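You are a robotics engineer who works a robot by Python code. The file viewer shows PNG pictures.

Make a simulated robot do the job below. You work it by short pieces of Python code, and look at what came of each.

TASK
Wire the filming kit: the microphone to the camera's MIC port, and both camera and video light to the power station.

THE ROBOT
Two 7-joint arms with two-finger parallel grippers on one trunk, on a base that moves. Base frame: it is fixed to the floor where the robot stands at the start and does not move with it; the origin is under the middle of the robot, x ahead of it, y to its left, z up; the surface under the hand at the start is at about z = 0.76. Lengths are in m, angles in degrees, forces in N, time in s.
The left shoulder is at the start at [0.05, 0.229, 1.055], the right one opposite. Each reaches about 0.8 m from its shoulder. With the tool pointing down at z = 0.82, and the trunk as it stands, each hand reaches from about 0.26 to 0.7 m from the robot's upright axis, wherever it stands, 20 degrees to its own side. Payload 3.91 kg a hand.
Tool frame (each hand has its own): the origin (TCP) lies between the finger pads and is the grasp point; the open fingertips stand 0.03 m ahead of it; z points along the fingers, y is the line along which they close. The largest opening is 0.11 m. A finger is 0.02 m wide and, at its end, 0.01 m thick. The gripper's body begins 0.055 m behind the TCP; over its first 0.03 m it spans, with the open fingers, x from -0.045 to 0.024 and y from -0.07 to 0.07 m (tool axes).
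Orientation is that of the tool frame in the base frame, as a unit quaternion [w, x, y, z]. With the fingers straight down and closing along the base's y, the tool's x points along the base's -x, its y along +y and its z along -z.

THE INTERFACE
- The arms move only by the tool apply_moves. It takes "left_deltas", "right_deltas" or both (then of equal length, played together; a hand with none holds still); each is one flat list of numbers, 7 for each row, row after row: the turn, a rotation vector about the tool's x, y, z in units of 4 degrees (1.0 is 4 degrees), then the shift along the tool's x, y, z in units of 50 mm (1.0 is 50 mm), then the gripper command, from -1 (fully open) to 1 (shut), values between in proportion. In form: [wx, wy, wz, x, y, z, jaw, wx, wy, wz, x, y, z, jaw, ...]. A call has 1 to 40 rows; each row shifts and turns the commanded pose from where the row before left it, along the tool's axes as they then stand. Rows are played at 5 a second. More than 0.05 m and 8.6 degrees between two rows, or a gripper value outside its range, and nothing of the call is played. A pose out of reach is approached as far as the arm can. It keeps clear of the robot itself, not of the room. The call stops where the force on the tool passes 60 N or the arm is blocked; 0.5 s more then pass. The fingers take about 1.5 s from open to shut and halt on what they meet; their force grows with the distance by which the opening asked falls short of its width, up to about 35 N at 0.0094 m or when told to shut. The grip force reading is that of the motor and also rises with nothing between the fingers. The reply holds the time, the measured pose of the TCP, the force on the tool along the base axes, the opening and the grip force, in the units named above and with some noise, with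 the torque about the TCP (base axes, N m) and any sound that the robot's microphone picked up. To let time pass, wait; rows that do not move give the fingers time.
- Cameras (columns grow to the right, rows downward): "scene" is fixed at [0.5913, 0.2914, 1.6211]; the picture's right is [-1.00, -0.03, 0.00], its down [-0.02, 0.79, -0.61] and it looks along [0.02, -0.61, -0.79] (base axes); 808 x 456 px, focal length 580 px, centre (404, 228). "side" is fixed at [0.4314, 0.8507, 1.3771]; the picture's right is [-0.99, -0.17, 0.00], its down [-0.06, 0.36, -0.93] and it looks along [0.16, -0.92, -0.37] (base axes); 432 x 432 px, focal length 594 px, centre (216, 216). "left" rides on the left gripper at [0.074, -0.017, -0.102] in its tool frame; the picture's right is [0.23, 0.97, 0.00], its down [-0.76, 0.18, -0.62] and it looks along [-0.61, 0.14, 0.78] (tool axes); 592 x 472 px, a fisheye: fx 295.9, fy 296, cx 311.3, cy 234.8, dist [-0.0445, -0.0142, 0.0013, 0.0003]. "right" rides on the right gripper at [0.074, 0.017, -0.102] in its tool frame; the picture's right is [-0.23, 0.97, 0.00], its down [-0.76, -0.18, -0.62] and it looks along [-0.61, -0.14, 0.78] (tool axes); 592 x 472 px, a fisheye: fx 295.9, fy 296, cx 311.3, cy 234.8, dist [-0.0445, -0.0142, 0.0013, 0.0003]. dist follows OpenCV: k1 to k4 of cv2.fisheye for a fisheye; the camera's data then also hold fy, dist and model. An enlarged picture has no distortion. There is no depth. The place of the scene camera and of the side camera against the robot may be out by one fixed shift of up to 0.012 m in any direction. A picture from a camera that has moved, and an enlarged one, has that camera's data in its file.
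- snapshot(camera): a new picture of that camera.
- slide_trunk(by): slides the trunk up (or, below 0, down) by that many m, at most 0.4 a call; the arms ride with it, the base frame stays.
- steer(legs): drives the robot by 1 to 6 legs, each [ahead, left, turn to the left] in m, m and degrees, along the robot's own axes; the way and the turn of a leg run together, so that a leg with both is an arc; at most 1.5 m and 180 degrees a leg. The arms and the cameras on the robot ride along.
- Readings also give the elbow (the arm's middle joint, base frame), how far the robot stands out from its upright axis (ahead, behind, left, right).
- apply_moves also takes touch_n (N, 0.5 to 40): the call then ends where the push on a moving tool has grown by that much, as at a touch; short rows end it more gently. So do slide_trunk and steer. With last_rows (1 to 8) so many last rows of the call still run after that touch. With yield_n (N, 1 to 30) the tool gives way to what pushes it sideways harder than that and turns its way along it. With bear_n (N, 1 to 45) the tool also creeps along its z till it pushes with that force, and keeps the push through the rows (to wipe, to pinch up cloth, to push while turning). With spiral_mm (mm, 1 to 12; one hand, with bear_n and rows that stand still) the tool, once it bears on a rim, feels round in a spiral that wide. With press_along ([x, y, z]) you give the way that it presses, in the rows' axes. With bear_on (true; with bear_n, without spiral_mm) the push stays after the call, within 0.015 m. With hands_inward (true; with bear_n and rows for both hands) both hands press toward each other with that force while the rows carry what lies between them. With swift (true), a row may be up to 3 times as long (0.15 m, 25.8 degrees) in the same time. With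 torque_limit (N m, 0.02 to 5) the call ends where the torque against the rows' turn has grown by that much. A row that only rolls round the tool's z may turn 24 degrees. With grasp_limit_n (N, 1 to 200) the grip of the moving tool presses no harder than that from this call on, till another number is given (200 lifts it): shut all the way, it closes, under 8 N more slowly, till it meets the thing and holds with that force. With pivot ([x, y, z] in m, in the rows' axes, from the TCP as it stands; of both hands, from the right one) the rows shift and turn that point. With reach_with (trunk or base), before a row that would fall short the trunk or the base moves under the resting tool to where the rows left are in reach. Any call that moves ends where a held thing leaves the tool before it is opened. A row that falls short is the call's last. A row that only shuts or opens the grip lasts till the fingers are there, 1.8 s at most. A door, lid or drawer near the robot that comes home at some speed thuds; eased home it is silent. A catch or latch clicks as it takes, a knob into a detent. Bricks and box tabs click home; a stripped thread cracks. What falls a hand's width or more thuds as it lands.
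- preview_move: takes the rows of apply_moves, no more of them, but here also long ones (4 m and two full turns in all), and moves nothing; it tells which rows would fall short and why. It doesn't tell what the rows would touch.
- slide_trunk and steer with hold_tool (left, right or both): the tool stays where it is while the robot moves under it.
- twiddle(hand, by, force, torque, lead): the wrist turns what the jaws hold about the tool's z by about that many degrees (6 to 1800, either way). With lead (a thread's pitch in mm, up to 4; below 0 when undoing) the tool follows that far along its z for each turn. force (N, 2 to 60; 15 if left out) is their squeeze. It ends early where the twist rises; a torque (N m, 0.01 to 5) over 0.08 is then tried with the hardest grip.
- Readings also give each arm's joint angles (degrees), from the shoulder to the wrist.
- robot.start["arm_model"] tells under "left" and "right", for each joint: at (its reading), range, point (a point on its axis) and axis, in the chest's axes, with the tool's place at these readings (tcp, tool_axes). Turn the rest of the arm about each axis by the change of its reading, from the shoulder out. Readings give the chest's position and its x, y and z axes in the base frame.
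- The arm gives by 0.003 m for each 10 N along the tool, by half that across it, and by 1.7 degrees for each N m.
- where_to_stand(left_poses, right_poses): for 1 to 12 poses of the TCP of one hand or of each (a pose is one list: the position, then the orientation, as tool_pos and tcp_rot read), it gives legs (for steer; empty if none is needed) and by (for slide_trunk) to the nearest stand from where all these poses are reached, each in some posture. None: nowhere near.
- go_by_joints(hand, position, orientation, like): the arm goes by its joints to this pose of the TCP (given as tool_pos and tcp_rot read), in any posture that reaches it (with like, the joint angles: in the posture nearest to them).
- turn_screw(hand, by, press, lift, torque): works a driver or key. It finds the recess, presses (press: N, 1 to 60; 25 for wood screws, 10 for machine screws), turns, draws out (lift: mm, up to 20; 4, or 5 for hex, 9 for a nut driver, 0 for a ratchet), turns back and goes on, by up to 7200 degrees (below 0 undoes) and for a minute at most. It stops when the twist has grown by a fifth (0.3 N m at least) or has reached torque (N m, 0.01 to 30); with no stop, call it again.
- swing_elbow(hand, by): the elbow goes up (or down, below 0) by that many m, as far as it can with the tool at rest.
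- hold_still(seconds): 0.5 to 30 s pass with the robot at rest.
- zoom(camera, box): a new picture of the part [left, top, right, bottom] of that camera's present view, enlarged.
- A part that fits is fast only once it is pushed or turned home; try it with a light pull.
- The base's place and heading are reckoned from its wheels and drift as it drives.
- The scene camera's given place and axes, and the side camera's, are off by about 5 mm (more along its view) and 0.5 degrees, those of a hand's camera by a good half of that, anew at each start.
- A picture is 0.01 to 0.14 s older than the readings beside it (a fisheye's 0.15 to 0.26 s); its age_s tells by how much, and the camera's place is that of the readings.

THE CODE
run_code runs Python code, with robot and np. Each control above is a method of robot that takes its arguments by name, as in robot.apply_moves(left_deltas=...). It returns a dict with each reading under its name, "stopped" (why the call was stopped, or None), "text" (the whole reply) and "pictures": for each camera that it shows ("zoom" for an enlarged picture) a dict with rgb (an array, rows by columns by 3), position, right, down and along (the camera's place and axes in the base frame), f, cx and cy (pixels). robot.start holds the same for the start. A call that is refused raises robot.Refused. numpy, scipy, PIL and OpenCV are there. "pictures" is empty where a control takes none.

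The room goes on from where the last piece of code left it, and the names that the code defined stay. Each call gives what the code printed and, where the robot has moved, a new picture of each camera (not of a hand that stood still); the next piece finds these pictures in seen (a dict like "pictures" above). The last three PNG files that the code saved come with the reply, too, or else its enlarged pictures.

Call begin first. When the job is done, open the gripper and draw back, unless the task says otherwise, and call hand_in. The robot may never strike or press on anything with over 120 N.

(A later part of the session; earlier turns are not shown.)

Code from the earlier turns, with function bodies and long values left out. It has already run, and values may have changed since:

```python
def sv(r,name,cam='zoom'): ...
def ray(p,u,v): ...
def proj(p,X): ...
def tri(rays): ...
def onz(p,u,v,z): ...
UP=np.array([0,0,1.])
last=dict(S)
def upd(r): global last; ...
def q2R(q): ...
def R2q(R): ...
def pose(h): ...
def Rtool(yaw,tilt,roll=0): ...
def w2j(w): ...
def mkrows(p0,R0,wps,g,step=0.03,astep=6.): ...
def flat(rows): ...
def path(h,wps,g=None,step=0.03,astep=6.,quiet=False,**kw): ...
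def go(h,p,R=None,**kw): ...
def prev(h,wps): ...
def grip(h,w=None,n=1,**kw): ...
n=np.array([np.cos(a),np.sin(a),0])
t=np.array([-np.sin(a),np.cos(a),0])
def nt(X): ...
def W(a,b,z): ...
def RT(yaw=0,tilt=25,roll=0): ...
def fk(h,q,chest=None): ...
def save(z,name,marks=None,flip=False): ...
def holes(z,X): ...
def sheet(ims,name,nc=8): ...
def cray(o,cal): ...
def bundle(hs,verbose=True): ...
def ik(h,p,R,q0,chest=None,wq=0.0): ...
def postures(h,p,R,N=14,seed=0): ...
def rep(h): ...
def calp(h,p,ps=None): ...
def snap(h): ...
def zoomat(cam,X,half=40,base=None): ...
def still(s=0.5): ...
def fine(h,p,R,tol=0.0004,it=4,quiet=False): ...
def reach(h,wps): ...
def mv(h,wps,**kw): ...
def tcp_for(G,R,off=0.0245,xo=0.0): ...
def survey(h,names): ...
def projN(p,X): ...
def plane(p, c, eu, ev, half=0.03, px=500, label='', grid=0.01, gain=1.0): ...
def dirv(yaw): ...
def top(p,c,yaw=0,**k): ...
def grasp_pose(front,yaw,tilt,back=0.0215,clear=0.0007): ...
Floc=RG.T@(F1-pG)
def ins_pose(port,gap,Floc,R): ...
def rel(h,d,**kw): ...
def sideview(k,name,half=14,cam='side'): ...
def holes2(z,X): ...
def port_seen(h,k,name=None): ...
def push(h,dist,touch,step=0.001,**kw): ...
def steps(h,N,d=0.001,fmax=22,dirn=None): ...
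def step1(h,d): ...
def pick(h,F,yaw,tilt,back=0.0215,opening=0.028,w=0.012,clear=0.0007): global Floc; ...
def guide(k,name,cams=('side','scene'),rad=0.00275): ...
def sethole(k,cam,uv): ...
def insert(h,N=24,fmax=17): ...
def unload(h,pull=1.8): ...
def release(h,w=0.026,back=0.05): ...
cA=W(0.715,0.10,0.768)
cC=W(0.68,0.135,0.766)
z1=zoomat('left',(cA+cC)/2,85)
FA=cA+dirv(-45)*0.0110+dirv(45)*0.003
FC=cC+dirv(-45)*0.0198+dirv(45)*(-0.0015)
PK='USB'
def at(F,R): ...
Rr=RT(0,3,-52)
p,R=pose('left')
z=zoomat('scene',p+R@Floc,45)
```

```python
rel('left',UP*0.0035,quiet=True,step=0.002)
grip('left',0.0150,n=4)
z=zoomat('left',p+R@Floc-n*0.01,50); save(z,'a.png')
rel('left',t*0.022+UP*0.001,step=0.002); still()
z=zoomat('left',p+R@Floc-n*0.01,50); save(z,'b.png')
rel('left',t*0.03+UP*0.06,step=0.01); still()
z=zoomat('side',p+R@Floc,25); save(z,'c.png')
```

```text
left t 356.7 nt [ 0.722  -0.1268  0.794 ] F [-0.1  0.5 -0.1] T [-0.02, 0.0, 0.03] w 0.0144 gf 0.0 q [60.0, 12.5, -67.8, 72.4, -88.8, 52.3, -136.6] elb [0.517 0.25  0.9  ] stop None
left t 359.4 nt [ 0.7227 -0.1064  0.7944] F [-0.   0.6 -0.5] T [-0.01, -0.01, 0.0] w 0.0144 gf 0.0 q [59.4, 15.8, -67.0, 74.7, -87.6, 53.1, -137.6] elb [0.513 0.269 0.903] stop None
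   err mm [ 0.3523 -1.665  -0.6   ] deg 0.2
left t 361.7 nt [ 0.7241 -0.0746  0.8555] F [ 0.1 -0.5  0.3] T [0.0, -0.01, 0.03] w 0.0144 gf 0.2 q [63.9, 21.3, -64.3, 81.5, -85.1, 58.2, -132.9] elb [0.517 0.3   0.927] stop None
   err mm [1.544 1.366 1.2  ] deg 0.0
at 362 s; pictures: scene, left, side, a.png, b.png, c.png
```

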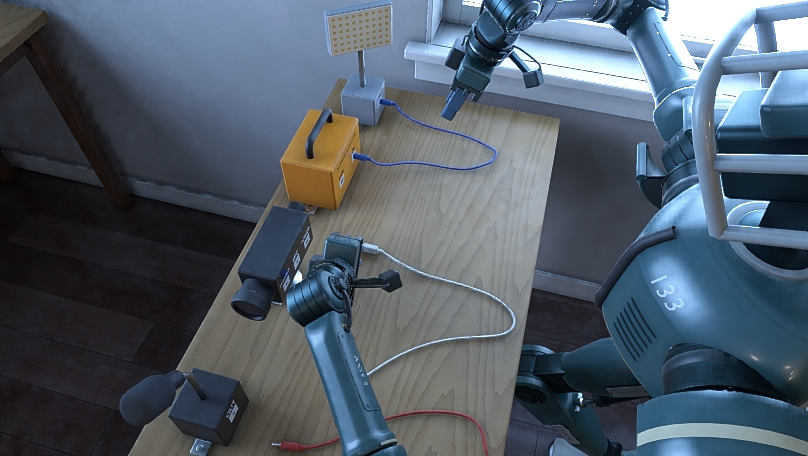

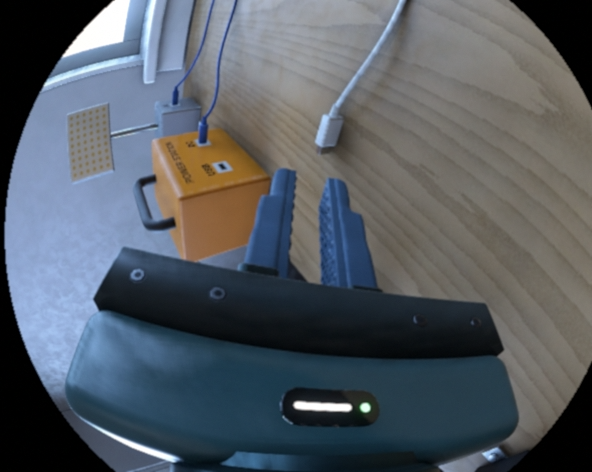

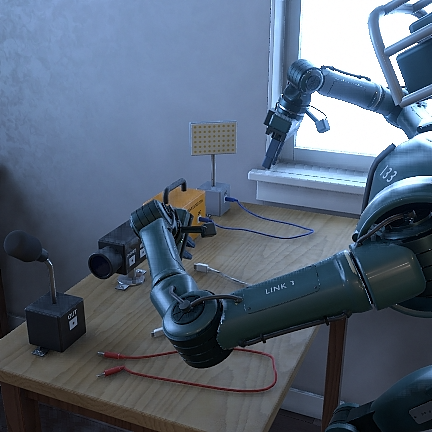

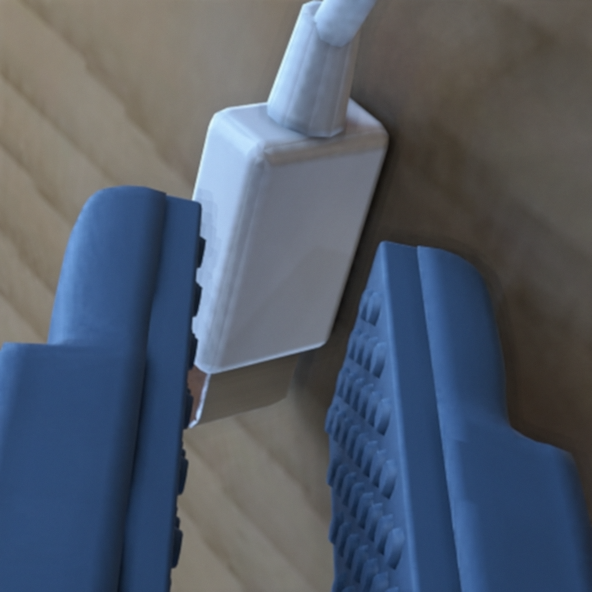

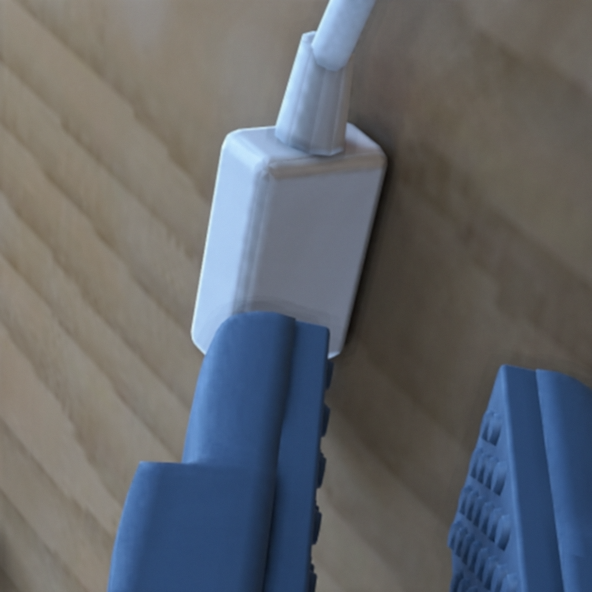

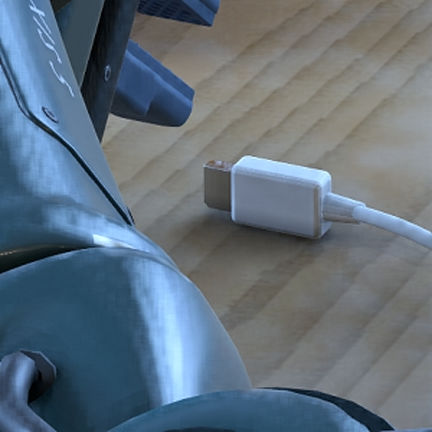

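```python
r=mv('left',[(W(0.66,0.10,0.93),RT(10,0,-20)),(W(0.62,0.18,0.95),RT(20,0,-10))])
H=W(0.64,-0.03,0.93)
FlocH=np.array([0.002,0,0.027])
for yw in (0,15,30):
    R=RT(yw,-15,-90); p=H-R@FlocH
    q,e,m=ik('left',p,R,np.array(last['left_joint angles']),wq=1.0); print(yw,'L',q.round(),round(e,1),round(m),nt(fk('left',q)[2][3]).round(3))
    R=RT(yw,30); p=H-R@np.array([-0.017,0,0.036])
    q,e,m=ik('right',p,R,np.array(last['right_joint angles']),wq=1.0); print(yw,'R',q.round(),round(e,1),round(m),nt(fk('right',q)[2][3]).round(3))
r=mv('right',[(W(0.70,-0.2,0.93),RT(0,10)),(W(0.745,-0.165,0.85),RT(0,3))],g=w2j(0.07)); still()
cA=W(0.725,-0.155,0.768)
z1=zoomat('right',cA,60); sheet([top(z1,cA,0)],'a.png',1)
```

```text
left t 364.9 nt [0.6185 0.1813 0.9495] F [0.  0.  0.2] T [-0.01, 0.0, 0.0] w 0.0144 gf 0.1 q [84.5, 54.5, -66.4, 112.9, -83.5, 99.0, -101.8] elb [0.44  0.443 1.039] stop None
   err mm [-1.1393  1.5866 -0.5   ] deg 0.38
0 L [  34.   12.  -18.   88.  -69.   86. -153.] 0.0 19 [0.436 0.262 0.809]
0 R [ 116.   16. -100.  117.   81.  -82.  102.] 0.0 27 [ 0.527 -0.325  1.176]
15 L [  26.   18.  -18.  103.  -76.   69. -146.] 0.0 26 [0.396 0.29  0.79 ]
15 R [110.  24. -96. 121.  77. -79.  85.] 0.0 23 [ 0.527 -0.362  1.149]
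30 L [  26.   35.  -33.  116.  -78.   37. -139.] 0.0 28 [0.378 0.369 0.822]
30 R [104.  30. -91. 122.  77. -76.  66.] 0.0 22 [ 0.522 -0.394  1.118]
right t 367.4 nt [ 0.7459 -0.1632  0.8499] F [-0.2 -0.3  0.8] T [-0.02, -0.02, 0.01] w 0.0698 gf 0.1 q [89.6, 28.4, -92.3, 79.5, 87.7, -85.4, 51.5] elb [ 0.534 -0.387  1.056] stop None
   err mm [ 1.263   1.5446 -0.1   ] deg 0.29
at 368 s; pictures: scene, right, left, side, a.png
```

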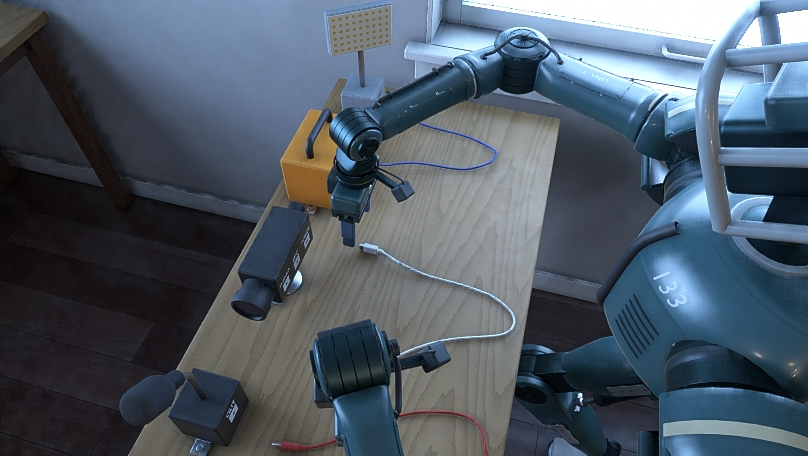

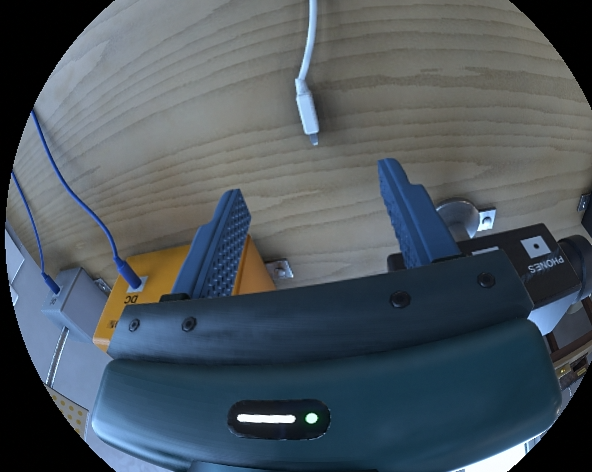

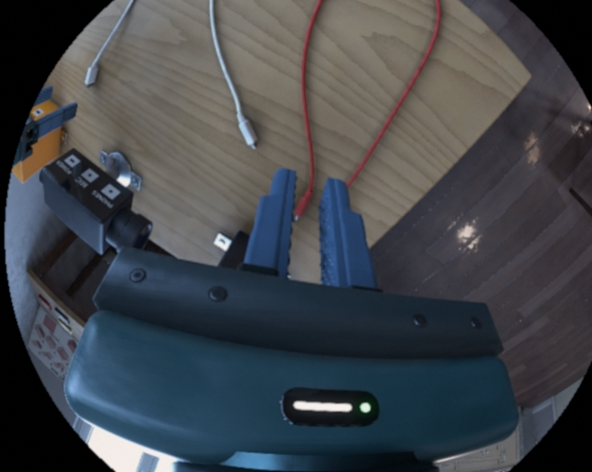

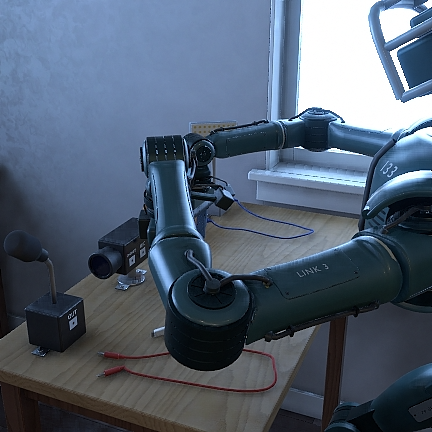

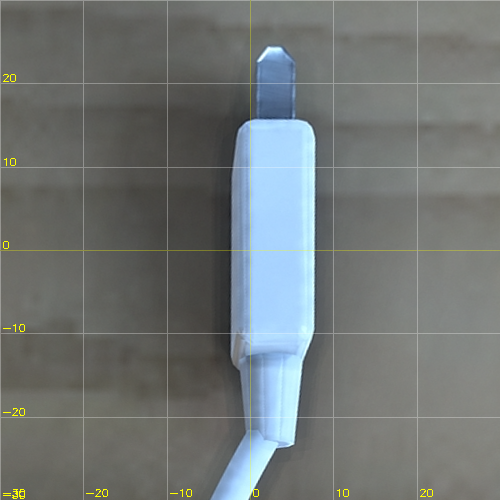

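```python
r=mv('right',[(W(0.70,-0.25,0.93),RT(0,10))])
r=mv('left',[(W(0.60,0.22,1.10),RT(0,45))]); still()
q0=np.array(last['left_joint angles']); p,R=pose('left')
g_=q0.copy(); g_[4]+=180; g_[5]*=-1; g_[6]+=180
q1,e,m=ik('left',p,R,g_); print(q0,q1,e,m)
for s in np.linspace(0,1,9):
    a_,B_,pts=fk('left',q0+(q1-q0)*s); print(nt(a_),nt(pts[3]),nt(a_+B_@[0.074,0.017,-0.1]))
H=W(0.62,-0.03,0.96)
for yw in (0,15,30):
    R_=RT(yw,-15,-90); p_=H-R_@FlocH
    q,e,m=ik('left',p_,R_,np.array([85,45,-80,100,100,-70,-10.]),wq=1.0); print(yw,'L',q.round(),round(e,1),round(m),nt(fk('left',q)[2][3]).round(3))
```

```text
right t 369.3 nt [ 0.702  -0.249   0.9293] F [ 0.7 -0.6 -0.1] T [-0.01, 0.01, 0.04] w 0.0698 gf 0.1 q [96.4, 48.4, -87.5, 100.2, 87.7, -90.2, 52.6] elb [ 0.47  -0.475  1.083] stop None
   err mm [ 2.1394  0.457  -0.7   ] deg 0.42
left t 371.6 nt [0.5992 0.2192 1.0994] F [-0.8  1.   0.3] T [0.01, -0.01, -0.02] w 0.0144 gf 0.1 q [98.4, 64.2, -55.6, 132.6, -100.7, 100.4, -117.5] elb [0.395 0.477 1.088] stop None
   err mm [-0.9579 -0.6295 -0.6   ] deg 0.11
[  98.4   64.2  -55.6  132.7 -100.6  100.4 -117.4] [  98.3884   64.1742  -55.604   132.8164   79.4276 -100.4246   62.8102] 4.111445956854429e-07 11.183585122301935
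[0.5993 0.2196 1.0996] [0.3918 0.4728 1.0899] [0.4762 0.2365 1.1181]
[0.5581 0.1178 1.1032] [0.3918 0.4728 1.0899] [0.4446 0.1627 1.1329]
[0.5013 0.0491 1.1578] [0.3918 0.4728 1.0899] [0.4088 0.1202 1.2042]
[0.4745 0.0298 1.2445] [0.3918 0.4728 1.0899] [0.4182 0.1301 1.295 ]
[0.5014 0.0533 1.3188] [0.3919 0.4728 1.0899] [0.4816 0.1751 1.3417]
[0.5679 0.0981 1.3378] [0.3919 0.4728 1.0899] [0.5541 0.2199 1.3105]
[0.6307 0.1438 1.287 ] [0.3919 0.4728 1.0899] [0.58   0.2417 1.227 ]
[0.646  0.1821 1.1911] [0.3919 0.4728 1.0899] [0.5438 0.2421 1.1497]
[0.5987 0.2191 1.0992] [0.3919 0.4728 1.0899] [0.4757 0.236  1.1177]
0 L [ 37.  22. -27.  95. 120. -76.  28.] 0.0 39 [0.437 0.308 0.836]
15 L [ 32.  32. -32. 109. 116. -54.  33.] 0.0 35 [0.405 0.356 0.839]
30 L [ 31.  41. -39. 121. 102. -31.  47.] 0.0 23 [0.383 0.396 0.858]
at 372 s; pictures: scene, right, left, side
```

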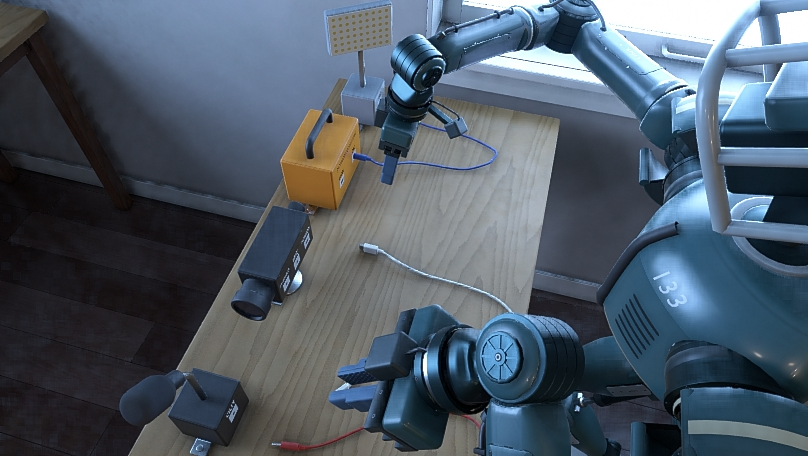

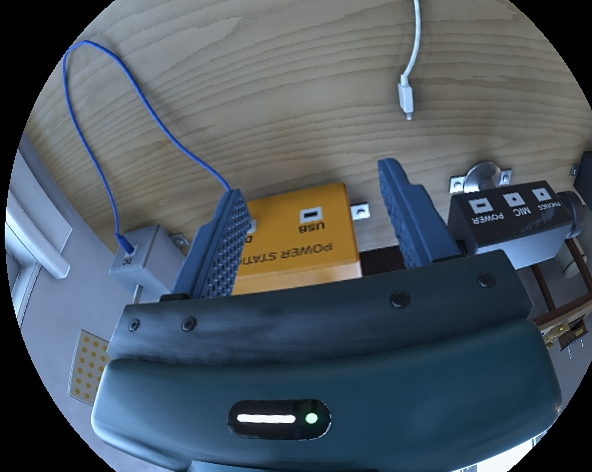

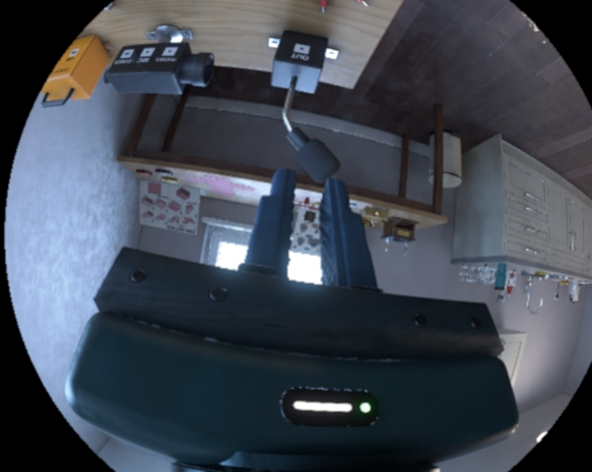

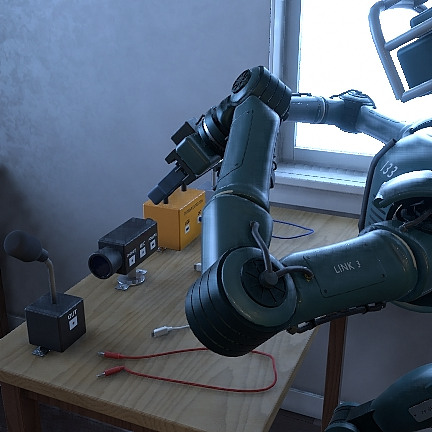

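```python
r=upd(robot.go_by_joints(hand='left',position=[float(x) for x in p],orientation=[float(x) for x in R2q(R)],like=[float(x) for x in q1])); rep('left')
r=mv('left',[(W(0.65,0.10,1.0),RT(10,0,-10))])
H=W(0.64,0.0,0.98)
for ro in (-35,-55,-75,-90):
    R_=RT(10,-15,ro); r=mv('left',[(H-R_@FlocH,R_)])
    if last['left_elbow'][2]<0.93: r=upd(robot.swing_elbow(hand='left',by=0.06)); rep('left')
```

```text
left t 377.1 nt [0.5979 0.2191 1.0993] F [-0.7  0.4 -0.3] T [0.0, -0.01, -0.01] w 0.0144 gf 0.1 q [96.9, 63.8, -53.9, 132.8, 79.2, -101.3, 62.6] elb [0.394 0.471 1.084] stop None
left t 379.2 nt [0.6507 0.0998 0.9992] F [ 0.1 -0.1  0.3] T [0.05, -0.01, 0.02] w 0.0144 gf 0.0 q [95.0, 37.2, -70.8, 99.3, 100.8, -101.5, 74.6] elb [0.505 0.373 1.074] stop None
   err mm [ 0.6094 -0.3667 -0.8   ] deg 0.1
left t 380.6 nt [0.6454 0.0159 1.0025] F [-0.7  0.8  1.2] T [0.04, 0.0, 0.01] w 0.0144 gf 0.1 q [83.7, 32.0, -61.7, 93.4, 112.2, -87.1, 69.1] elb [0.518 0.35  1.025] stop None
   err mm [-0.798   0.1228  1.5605] deg 0.39
left t 381.8 nt [0.6459 0.021  0.994 ] F [0.7 0.5 0.2] T [-0.01, 0.01, -0.01] w 0.0144 gf 0.0 q [72.0, 39.4, -54.9, 99.6, 117.1, -72.4, 58.0] elb [0.486 0.388 0.976] stop None
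   err mm [ 0.486  -1.3408 -0.662 ] deg 0.27
left t 383.1 nt [0.6442 0.0264 0.9873] F [ 0.6  0.6 -0.1] T [-0.04, -0.04, 0.0] w 0.0144 gf 0.2 q [56.2, 41.4, -45.4, 102.0, 125.3, -61.8, 41.5] elb [0.456 0.397 0.922] stop None
   err mm [-0.1627  0.6155  0.684 ] deg 0.1
left t 384.3 nt [0.6442 0.0264 0.9875] F [ 0.9 -0.2 -0.5] T [0.02, 0.02, 0.0] w 0.0144 gf 0.1 q [71.4, 48.8, -67.6, 102.0, 141.9, -51.9, 30.2] elb [0.457 0.42  0.985] stop None
left t 385.4 nt [0.6439 0.026  0.9789] F [-0.1 -0.3  0.6] T [0.0, 0.0, -0.02] w 0.0144 gf 0.0 q [53.7, 45.1, -53.1, 100.8, 146.4, -51.7, 16.5] elb [0.441 0.411 0.916] stop None
   err mm [-0.6204 -0.5536 -1.1   ] deg 0.07
left t 386.5 nt [0.6439 0.0256 0.979 ] F [-0.  -0.4  0.6] T [0.01, 0.0, -0.03] w 0.0144 gf 0.1 q [65.6, 49.4, -69.8, 100.8, 161.2, -47.5, 5.4] elb [0.443 0.426 0.964] stop None
at 386 s; pictures: scene, left, side
```

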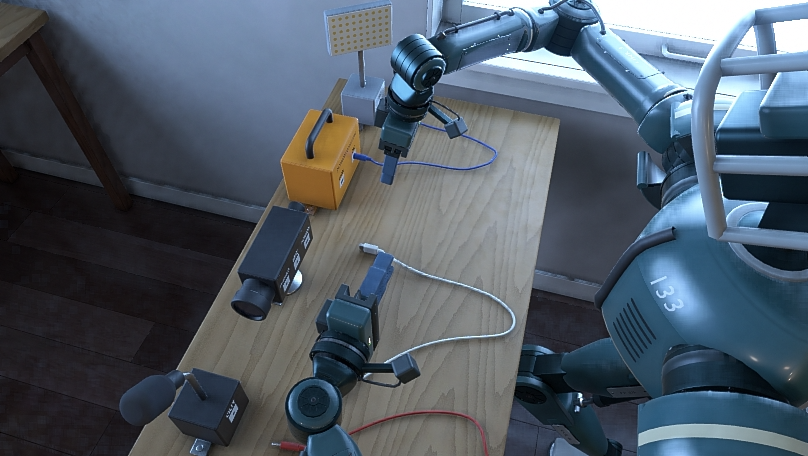

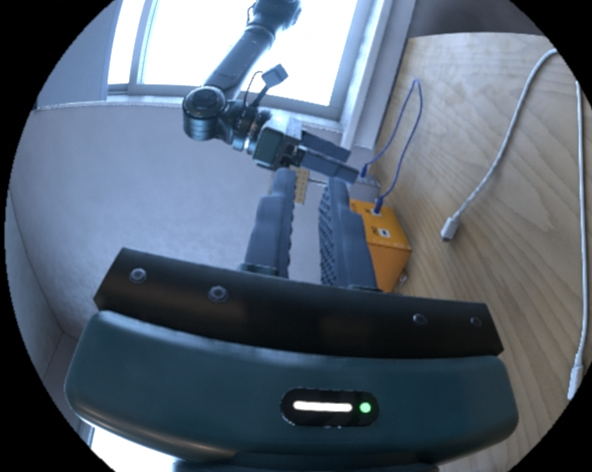

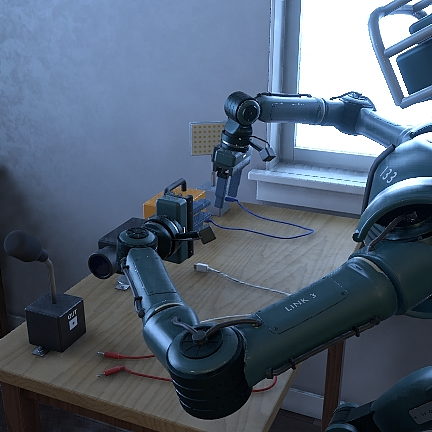

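```python
FlocT=np.array([-0.0175,0,0.036]); Rt_=RT(10,30); pt_=H-Rt_@FlocT
prev('right',[(W(0.60,-0.10,1.08),Rt_),(pt_-Rt_[:,2]*0.06,Rt_),(pt_,Rt_)])
r=mv('left',[(W(0.62,0.12,1.0),RT(10,-5,-45)),(W(0.56,0.30,0.98),RT(15,0,-5))])
PK='USB'
pick('right',W(0.7378,-0.1576,0.768),0,10,back=0.022,opening=0.024,w=0.0085,clear=0.002)
Rp=RT(25,10)
r=mv('right',[at(W(0.745,-0.08,0.80),RT(10,10)),at(W(0.745,0.03,0.79),Rp)],step=0.01,astep=3)
r=go('right',*at(W(0.745,0.03,0.773),Rp),step=0.004); still()
r=go('right',*at(W(0.745,0.03,0.766),Rp),step=0.001,touch_n=2.5)
grip('right',0.024,n=3); rel('right',UP*0.06,step=0.01); still()
cA=W(0.735,0.025,0.768)
z1=zoomat('right',cA,60); sheet([top(z1,cA,25)],'a.png',1)
```

```text
every row is in reach
left t 389.9 nt [0.5611 0.3031 0.9811] F [ 0.6 -0.1  0.7] T [-0.02, -0.01, 0.03] w 0.0144 gf 0.0 q [105.8, 76.5, -83.9, 117.0, 106.6, -103.1, 58.0] elb [0.335 0.498 1.076] stop None
   err mm [1.8048 2.7385 1.1   ] deg 0.33
right t 395.9 nt [ 0.7201 -0.1575  0.7952] F [ 0.1 -0.4  0.7] T [-0.03, 0.02, 0.02] w 0.0245 gf 0.1 q [85.2, 32.6, -94.8, 92.2, 76.4, -78.2, 62.3] elb [ 0.522 -0.407  1.022] stop None
right t 397.1 nt [ 0.7199 -0.1588  0.7935] F [-0.8  0.3 -1. ] T [-0.03, 0.01, -0.02] w 0.0245 gf 0.0 q [84.8, 32.6, -94.6, 91.6, 77.0, -78.0, 61.1] elb [ 0.52  -0.406  1.022] stop None
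right t 399.4 nt [ 0.7199 -0.1588  0.7936] F [ 0.2 -0.1 -0.4] T [-0.03, 0.02, 0.03] w 0.0077 gf 35.1 q [84.8, 32.6, -94.6, 91.6, 77.0, -78.0, 61.1] elb [ 0.52  -0.406  1.022] stop None
Floc [-13.2747   0.6528  28.0596]
right t 405.4 nt [0.7291 0.023  0.8123] F [-0.8 -0.3 -0.8] T [-0.03, -0.02, 0.01] w 0.0077 gf 35.0 q [84.4, 3.8, -91.3, 69.7, 78.2, -79.1, 42.7] elb [ 0.559 -0.256  1.023] stop None
   err mm [ 0.4527  0.459  -3.0282] deg 0.46
right t 406.6 nt [0.7289 0.0216 0.8014] F [ 0.  -0.1 -0.3] T [-0.02, 0.02, 0.0] w 0.0077 gf 34.9 q [83.0, 4.0, -91.5, 69.1, 77.9, -78.0, 41.6] elb [ 0.557 -0.256  1.012] stop None
   err mm [-0.0473 -0.841   3.0718] deg 0.36
right t 409.6 nt [0.7288 0.0248 0.7932] F [ 0.3 -0.4  0.9] T [0.0, 0.01, -0.01] w 0.0077 gf 34.8 q [82.3, 3.3, -91.9, 68.1, 77.2, -77.7, 41.5] elb [ 0.557 -0.254  1.01 ] stop stopped in row 10 (right hand): the force on the tool changed by as much as was asked; the commanded pose now lies on the row's line, as far along as the tool got
   >> stopped in row 10 (right hand): the force on the tool changed by as much as was asked; the commanded pose now lies on the row's line, as far along as the tool got
   err mm [0.6527 2.259  1.8718] deg 0.33
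right t 410.8 nt [0.7288 0.0249 0.7932] F [ 0.8  0.4 -0.2] T [0.0, 0.0, 0.0] w 0.0236 gf 0.1 q [82.3, 3.3, -91.9, 68.1, 77.2, -77.7, 41.5] elb [ 0.557 -0.254  1.01 ] stop None
right t 412.4 nt [0.7275 0.022  0.8533] F [-0.3 -0.2  0.6] T [-0.01, 0.0, 0.02] w 0.0236 gf 0.1 q [87.2, 4.1, -87.9, 70.3, 80.1, -83.7, 41.8] elb [ 0.562 -0.26   1.036] stop None
   err mm [-2.  -2.5  0.1] deg 0.11
at 413 s; pictures: scene, right, left, side, a.png
```

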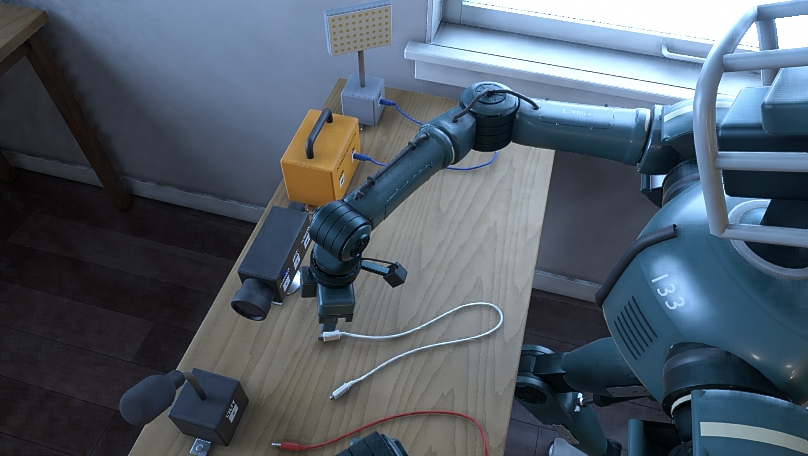

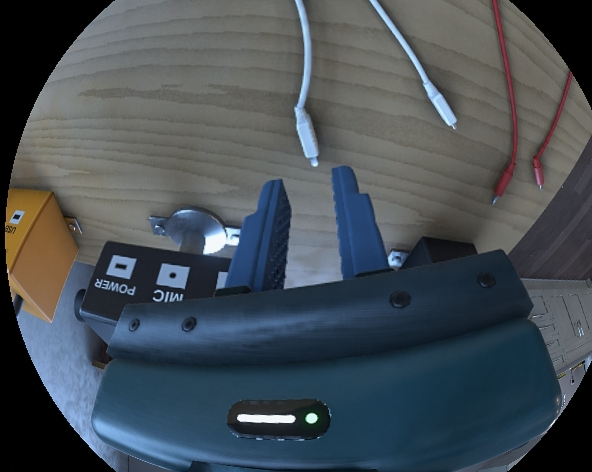

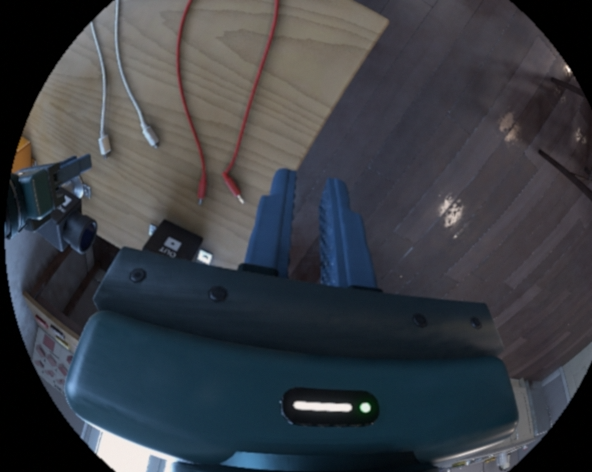

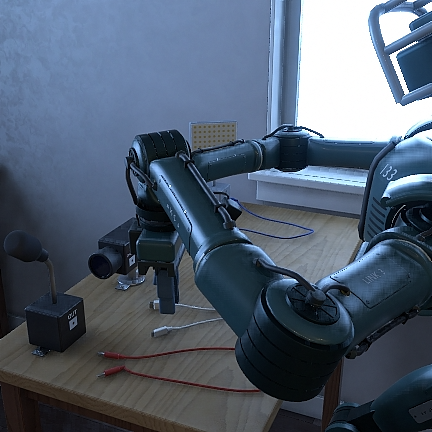

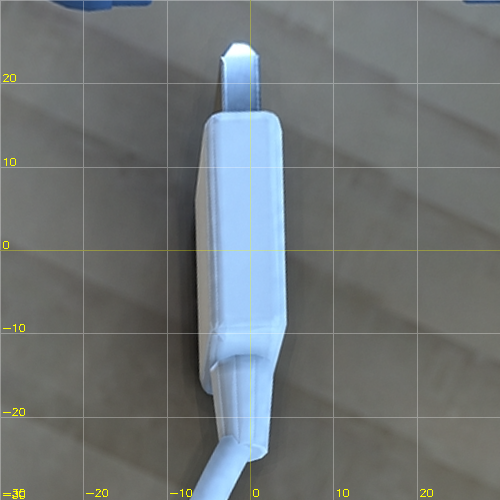

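```python
pick('right',W(0.7455,0.031,0.768),26,10,back=0.022,opening=0.024,w=0.0085,clear=0.002)
Rp=RT(32,10)
r=mv('right',[at(W(0.70,0.045,0.79),Rp)],step=0.01,astep=3)
r=go('right',*at(W(0.70,0.045,0.773),Rp),step=0.004); still()
r=go('right',*at(W(0.70,0.045,0.766),Rp),step=0.001,touch_n=2.5)
grip('right',0.024,n=3); rel('right',UP*0.07,step=0.01)
r=mv('right',[(W(0.62,-0.22,1.02),RT(10,25))])
r=mv('left',[(W(0.66,0.12,0.93),RT(30,0)),(W(0.715,0.055,0.85),RT(32,-5))],g=w2j(0.06)); still()
cA=W(0.70,0.045,0.768)-dirv(32)*0.012
z1=zoomat('left',cA,60); sheet([top(z1,cA,32),top(z1,cA+UP*0.008,32)],'a.png',2)
```

```text
right t 418.3 nt [0.7295 0.0238 0.7965] F [-0.8  0.3  1. ] T [0.03, 0.04, -0.03] w 0.0236 gf 0.0 q [82.5, 3.5, -91.4, 68.5, 77.2, -77.8, 40.9] elb [ 0.557 -0.254  1.008] stop None
right t 419.9 nt [0.7286 0.0249 0.7928] F [-0.2 -0.5  0.7] T [0.0, -0.06, -0.01] w 0.0236 gf 0.2 q [82.2, 3.5, -91.6, 68.4, 77.0, -77.6, 40.8] elb [ 0.56  -0.257  1.008] stop None
right t 422.1 nt [0.7286 0.0248 0.7928] F [-0.1 -0.2  0.7] T [0.0, 0.02, -0.01] w 0.0078 gf 34.8 q [82.2, 3.5, -91.6, 68.4, 77.0, -77.6, 40.8] elb [ 0.56  -0.257  1.008] stop None
Floc [-13.0864  -1.24    27.6646]
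right t 425.1 nt [0.685  0.034  0.8155] F [-0.4  0.   0.3] T [-0.01, 0.02, -0.02] w 0.0078 gf 35.1 q [84.3, 5.6, -91.3, 79.7, 77.9, -80.0, 43.4] elb [ 0.558 -0.267  1.019] stop None
   err mm [-0.4216 -1.602   0.5281] deg 0.1
right t 426.4 nt [0.685  0.037  0.7984] F [-0.2 -0.6 -0.3] T [0.03, -0.01, 0.01] w 0.0078 gf 35.1 q [82.5, 5.0, -92.1, 78.8, 76.5, -78.6, 43.3] elb [ 0.559 -0.262  1.009] stop None
   err mm [0.2784 1.298  0.4281] deg 0.22
right t 429.0 nt [0.6863 0.037  0.7927] F [ 0.5  0.2 -0.2] T [0.02, -0.01, 0.0] w 0.0078 gf 35.0 q [81.9, 5.1, -92.4, 78.4, 76.0, -78.1, 43.0] elb [ 0.559 -0.265  1.009] stop stopped in row 8 (right hand): the force on the tool changed by as much as was asked; the commanded pose now lies on the row's line, as far along as the tool got
   >> stopped in row 8 (right hand): the force on the tool changed by as much as was asked; the commanded pose now lies on the row's line, as far along as the tool got
   err mm [1.5784 0.998  1.7281] deg 0.1
right t 430.0 nt [0.6862 0.0369 0.7927] F [ 0.5 -0.7 -0.2] T [0.0, 0.02, 0.01] w 0.0239 gf 0.0 q [81.9, 5.1, -92.4, 78.4, 76.0, -78.1, 43.0] elb [ 0.559 -0.265  1.009] stop None
right t 432.0 nt [0.6842 0.0367 0.8634] F [ 0.4 -0.  -0.6] T [0.03, 0.0, 0.03] w 0.0239 gf 0.0 q [87.7, 5.5, -87.0, 80.2, 80.5, -85.1, 43.0] elb [ 0.559 -0.267  1.04 ] stop None
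   err mm [-2.   0.2  0.7] deg 0.11
right t 434.7 nt [ 0.6226 -0.2202  1.0174] F [-0.8  0.6  0.8] T [-0.02, 0.01, -0.01] w 0.0239 gf 0.1 q [100.9, 55.1, -72.9, 123.2, 88.3, -95.1, 58.0] elb [ 0.441 -0.498  1.094] stop None
   err mm [ 2.4741 -0.8597 -2.6   ] deg 0.21
left t 437.5 nt [0.7173 0.055  0.8496] F [-0.3 -1.4  0. ] T [0.0, -0.02, -0.02] w 0.0604 gf 0.0 q [90.9, 21.5, -93.7, 77.0, 96.4, -87.5, 86.7] elb [0.544 0.296 1.057] stop None
   err mm [ 2.2196 -0.561  -0.4   ] deg 0.43
at 438 s; pictures: scene, right, left, side, a.png
```

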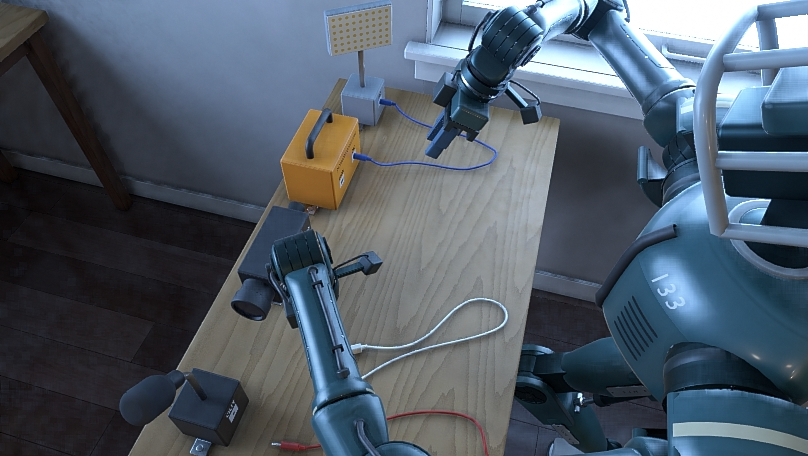

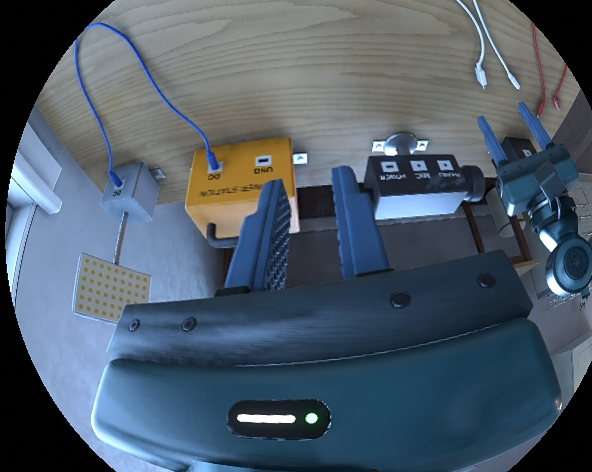

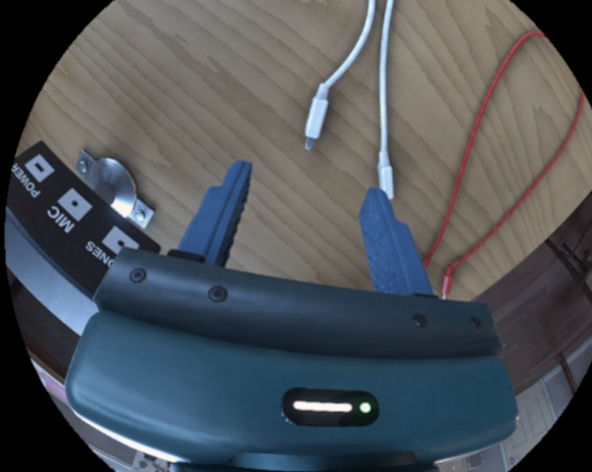

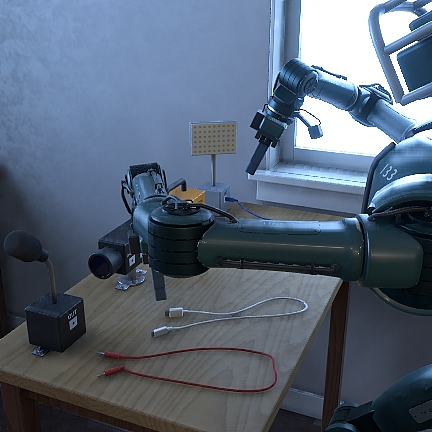

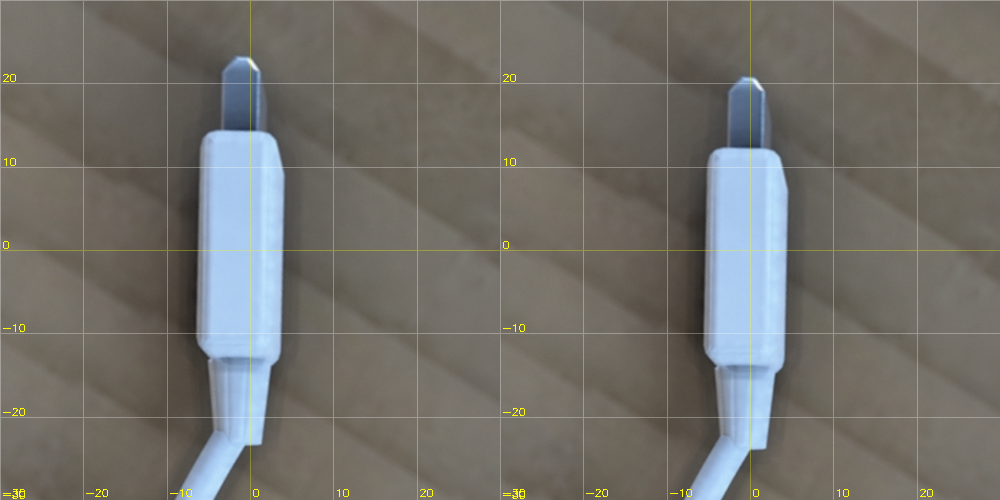

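```python
FA=cA+dirv(32)*0.0122+dirv(-58)*(-0.0006)
pick('left',FA,31,-15,back=0.008,opening=0.024,w=0.0085,clear=0.0062)
FlocL=Floc.copy()
def atL(F,R): return np.array(F)-R@FlocL,R
H=W(0.64,0.0,0.98)
r=mv('left',[atL(W(0.68,0.04,0.90),RT(25,-15,-15)),atL(H,RT(10,-15,-55))],step=0.012,astep=4)
r=mv('left',[atL(H,RT(10,-15,-90))],step=0.012,astep=4); still()
p,R=pose('left'); z=zoomat('left',p+R@FlocL-dirv(10)*0.01,45); save(z,'b.png',[p+R@FlocL])
```

```text
left t 443.4 nt [0.7097 0.0497 0.7959] F [ 0.6 -0.3  0.1] T [0.01, 0.02, -0.03] w 0.0244 gf 0.1 q [83.1, 19.9, -92.1, 69.7, 100.0, -86.2, 79.5] elb [0.544 0.288 1.016] stop None
left t 445.0 nt [0.7073 0.0511 0.7939] F [ 0.   0.7 -0.4] T [0.0, 0.0, -0.02] w 0.0244 gf 0.0 q [82.5, 20.4, -91.9, 70.1, 100.1, -85.8, 79.3] elb [0.538 0.29  1.011] stop None
left t 447.4 nt [0.7073 0.0511 0.7939] F [-0.1  0.2 -0.3] T [-0.01, -0.02, 0.03] w 0.0078 gf 34.8 q [82.5, 20.4, -91.9, 70.1, 100.1, -85.8, 79.3] elb [0.538 0.29  1.011] stop None
Floc [ 2.2578 -0.3891 27.0161]
left t 453.4 nt [0.647  0.021  0.9961] F [ 0.2 -0.  -0.3] T [-0.01, 0.0, 0.02] w 0.0078 gf 35.1 q [79.3, 42.3, -65.6, 99.2, 123.7, -66.9, 54.2] elb [0.487 0.398 1.009] stop None
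   err mm [ 1.2361 -1.4823  1.4674] deg 0.27
left t 455.7 nt [0.6448 0.026  0.9788] F [ 0.  -0.5 -0.4] T [0.0, 0.03, 0.02] w 0.0078 gf 35.4 q [50.4, 43.3, -48.6, 100.9, 142.2, -53.2, 19.2] elb [0.437 0.403 0.905] stop None
   err mm [ 0.0303 -0.7858 -1.2   ] deg 0.18
at 456 s; pictures: scene, left, side, a.png, b.png
```

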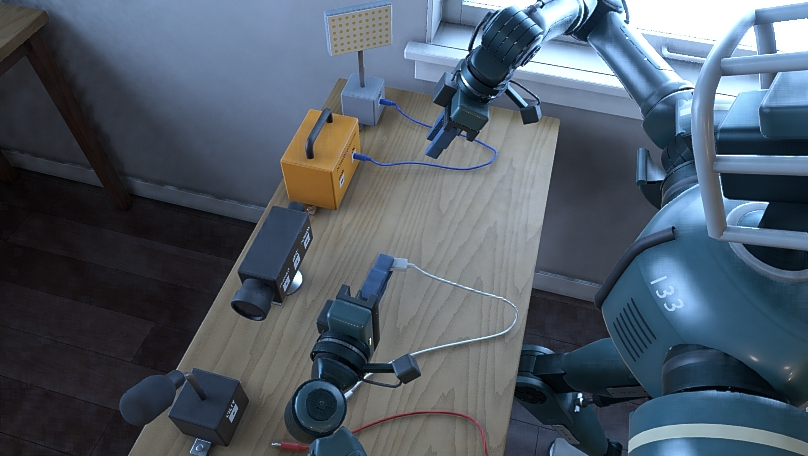

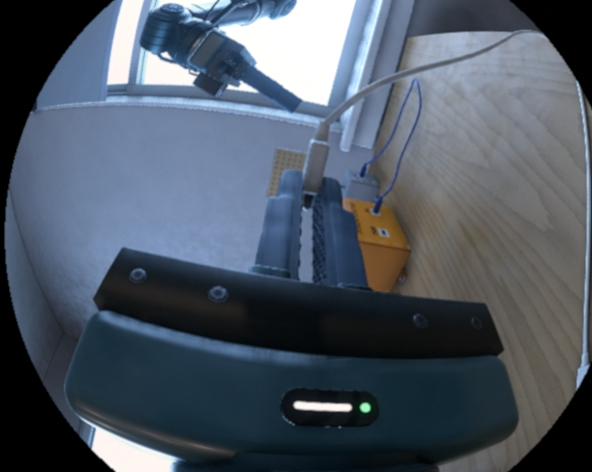

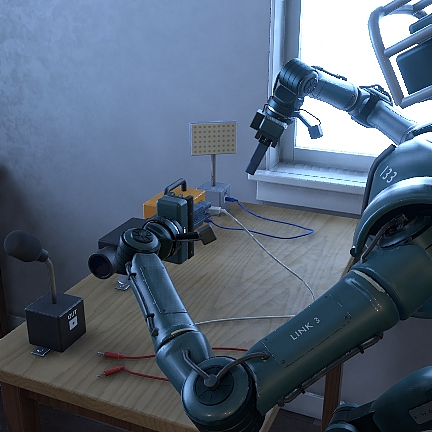

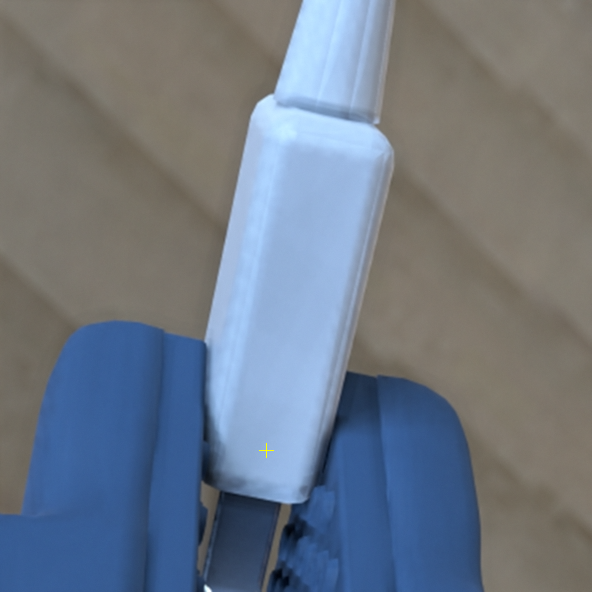

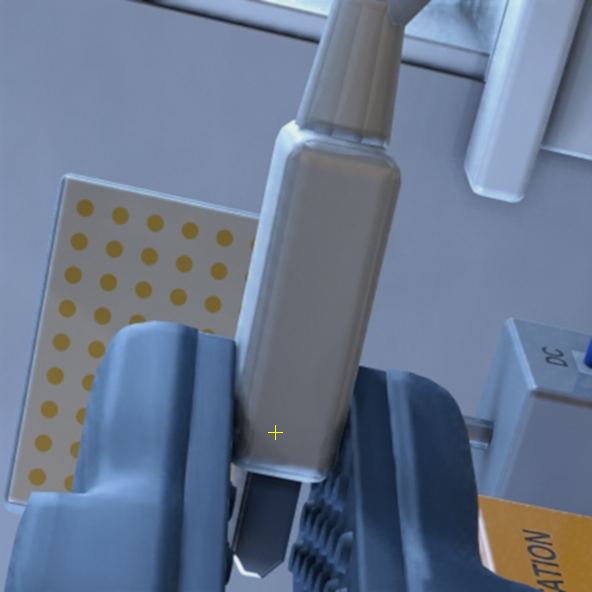

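```python
pL,RL=pose('left'); FH=pL+RL@FlocL
Rt_=RT(10,30); pt_=FH-Rt_@FlocT
r=mv('right',[(W(0.585,-0.09,1.08),Rt_),(pt_-Rt_[:,2]*0.07,Rt_)],g=w2j(0.032),step=0.02)
r=mv('right',[(pt_-Rt_[:,2]*0.032,Rt_)],step=0.008); still()
z=zoomat('right',FH-dirv(10)*0.012,45); save(z,'b.png',[FH])
zl=zoomat('left',FH-dirv(10)*0.02+UP*0.012,60)
sheet([top(z,FH+UP*0.0043,10,half=0.04,label='top face',gain=1.2),plane(zl,FH+dirv(100)*0.008,-dirv(10),UP,half=0.04,label='left cam, near side',gain=1.2)],'a.png',2)
```

```text
right t 459.3 nt [ 0.572  -0.0151  1.0629] F [-0.  -0.3 -0.2] T [0.04, -0.01, -0.02] w 0.0319 gf 0.0 q [112.6, 15.8, -75.1, 113.4, 88.2, -99.7, 88.2] elb [ 0.529 -0.324  1.169] stop None
   err mm [-1.4834 -2.0556  1.1072] deg 0.24
right t 460.7 nt [ 0.5918 -0.0088  1.0295] F [ 0.  -0.1 -0.4] T [0.01, 0.0, 0.0] w 0.0319 gf 0.1 q [108.7, 15.6, -78.9, 113.0, 82.8, -96.5, 87.4] elb [ 0.539 -0.319  1.147] stop None
   err mm [0.2584 0.6036 0.6162] deg 0.34
at 461 s; pictures: scene, right, side, b.png, a.png
```

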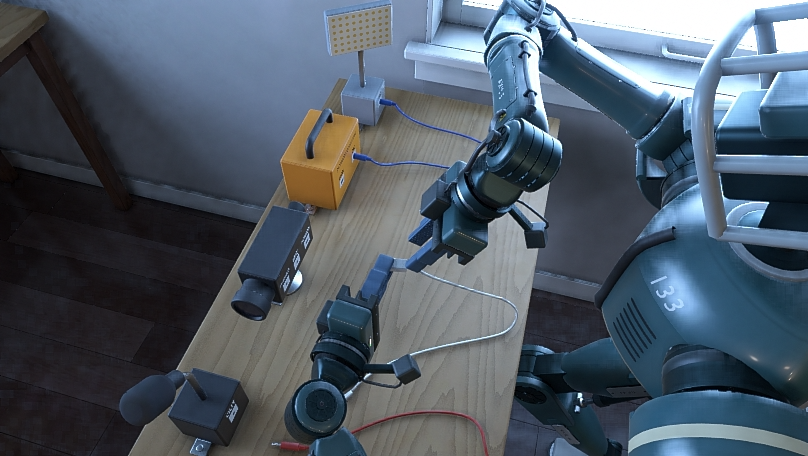

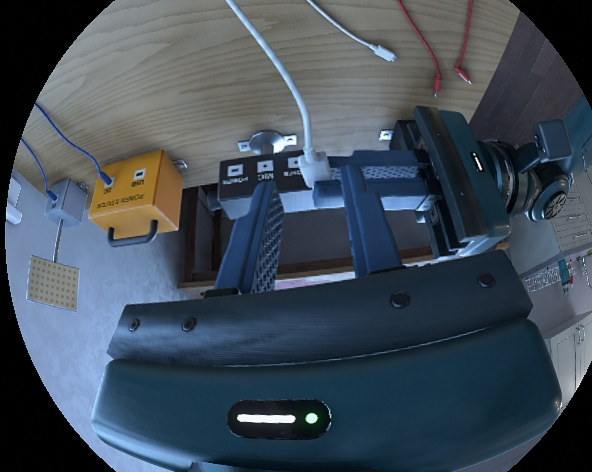

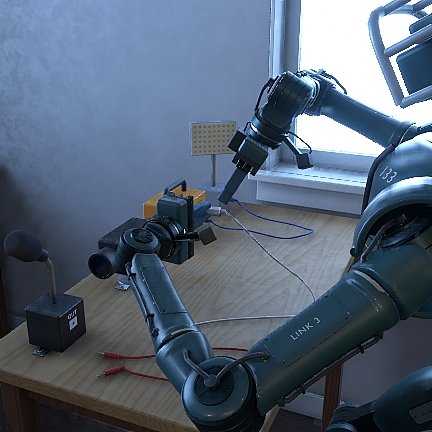

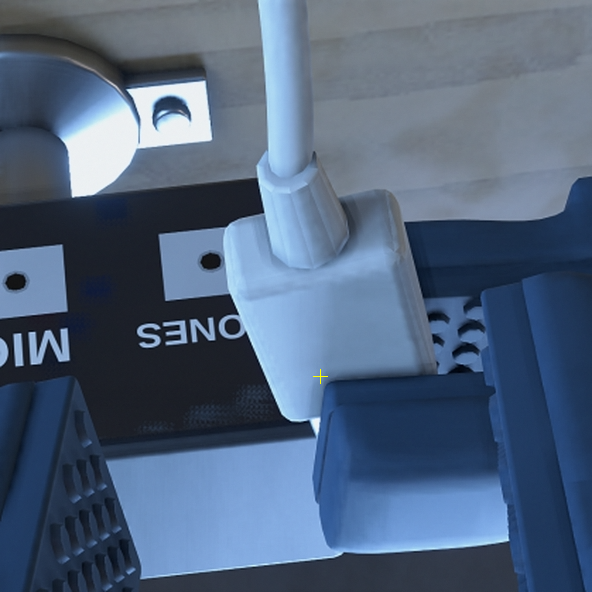

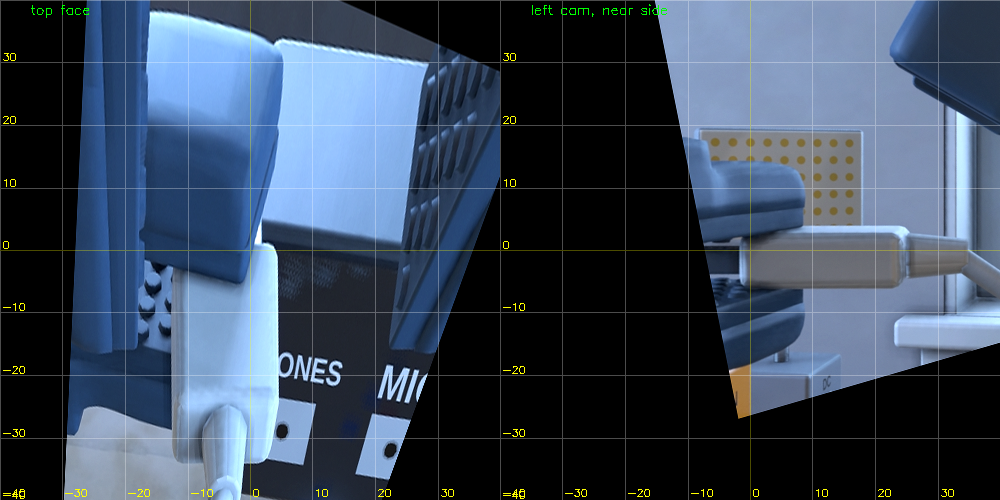

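```python
FH2=FH+dirv(100)*0.004
p,R=pose('right'); pt_=FH2-Rt_@FlocT
r=go('right',pt_-Rt_[:,2]*0.02,Rt_,step=0.004); still()
r=rel('right',Rt_[:,2]*0.02,step=0.002,touch_n=3); still(); rep('left')
z=zoomat('right',FH2-dirv(10)*0.012,45); save(z,'b.png',[FH2])
zl=zoomat('left',FH-dirv(10)*0.02+UP*0.005,50)
p,R=pose('right')
sheet([top(z,p+R@FlocT+UP*0.0043,10,half=0.04,label='top face',gain=1.2),plane(zl,FH+dirv(100)*0.02,-dirv(10),UP,half=0.04,label='left cam, near side',gain=1.2)],'a.png',2)
```

```text
right t 462.5 nt [ 0.5972 -0.0062  1.0191] F [ 0.1 -0.1 -0.1] T [-0.02, 0.03, -0.03] w 0.0319 gf 0.0 q [108.8, 14.9, -80.9, 111.9, 82.4, -95.1, 87.0] elb [ 0.54  -0.317  1.148] stop None
   err mm [-0.0935 -1.7899  0.6085] deg 0.5
right t 465.6 nt [ 0.607  -0.0045  1.0007] F [-0.7  0.3 -0.8] T [-0.01, 0.04, -0.02] w 0.0319 gf 0.0 q [106.8, 15.0, -82.8, 111.7, 79.7, -93.6, 86.6] elb [ 0.545 -0.314  1.132] stop None
   err mm [-0.178  -0.0373 -0.5795] deg 0.34
left t 466.1 nt [0.6456 0.0277 0.9784] F [ 0.5 -0.1 -0.3] T [-0.01, 0.0, -0.04] w 0.0078 gf 35.0 q [50.6, 43.4, -48.6, 101.1, 142.2, -53.2, 19.5] elb [0.436 0.404 0.906] stop None
at 466 s; pictures: scene, right, side, b.png, a.png
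```

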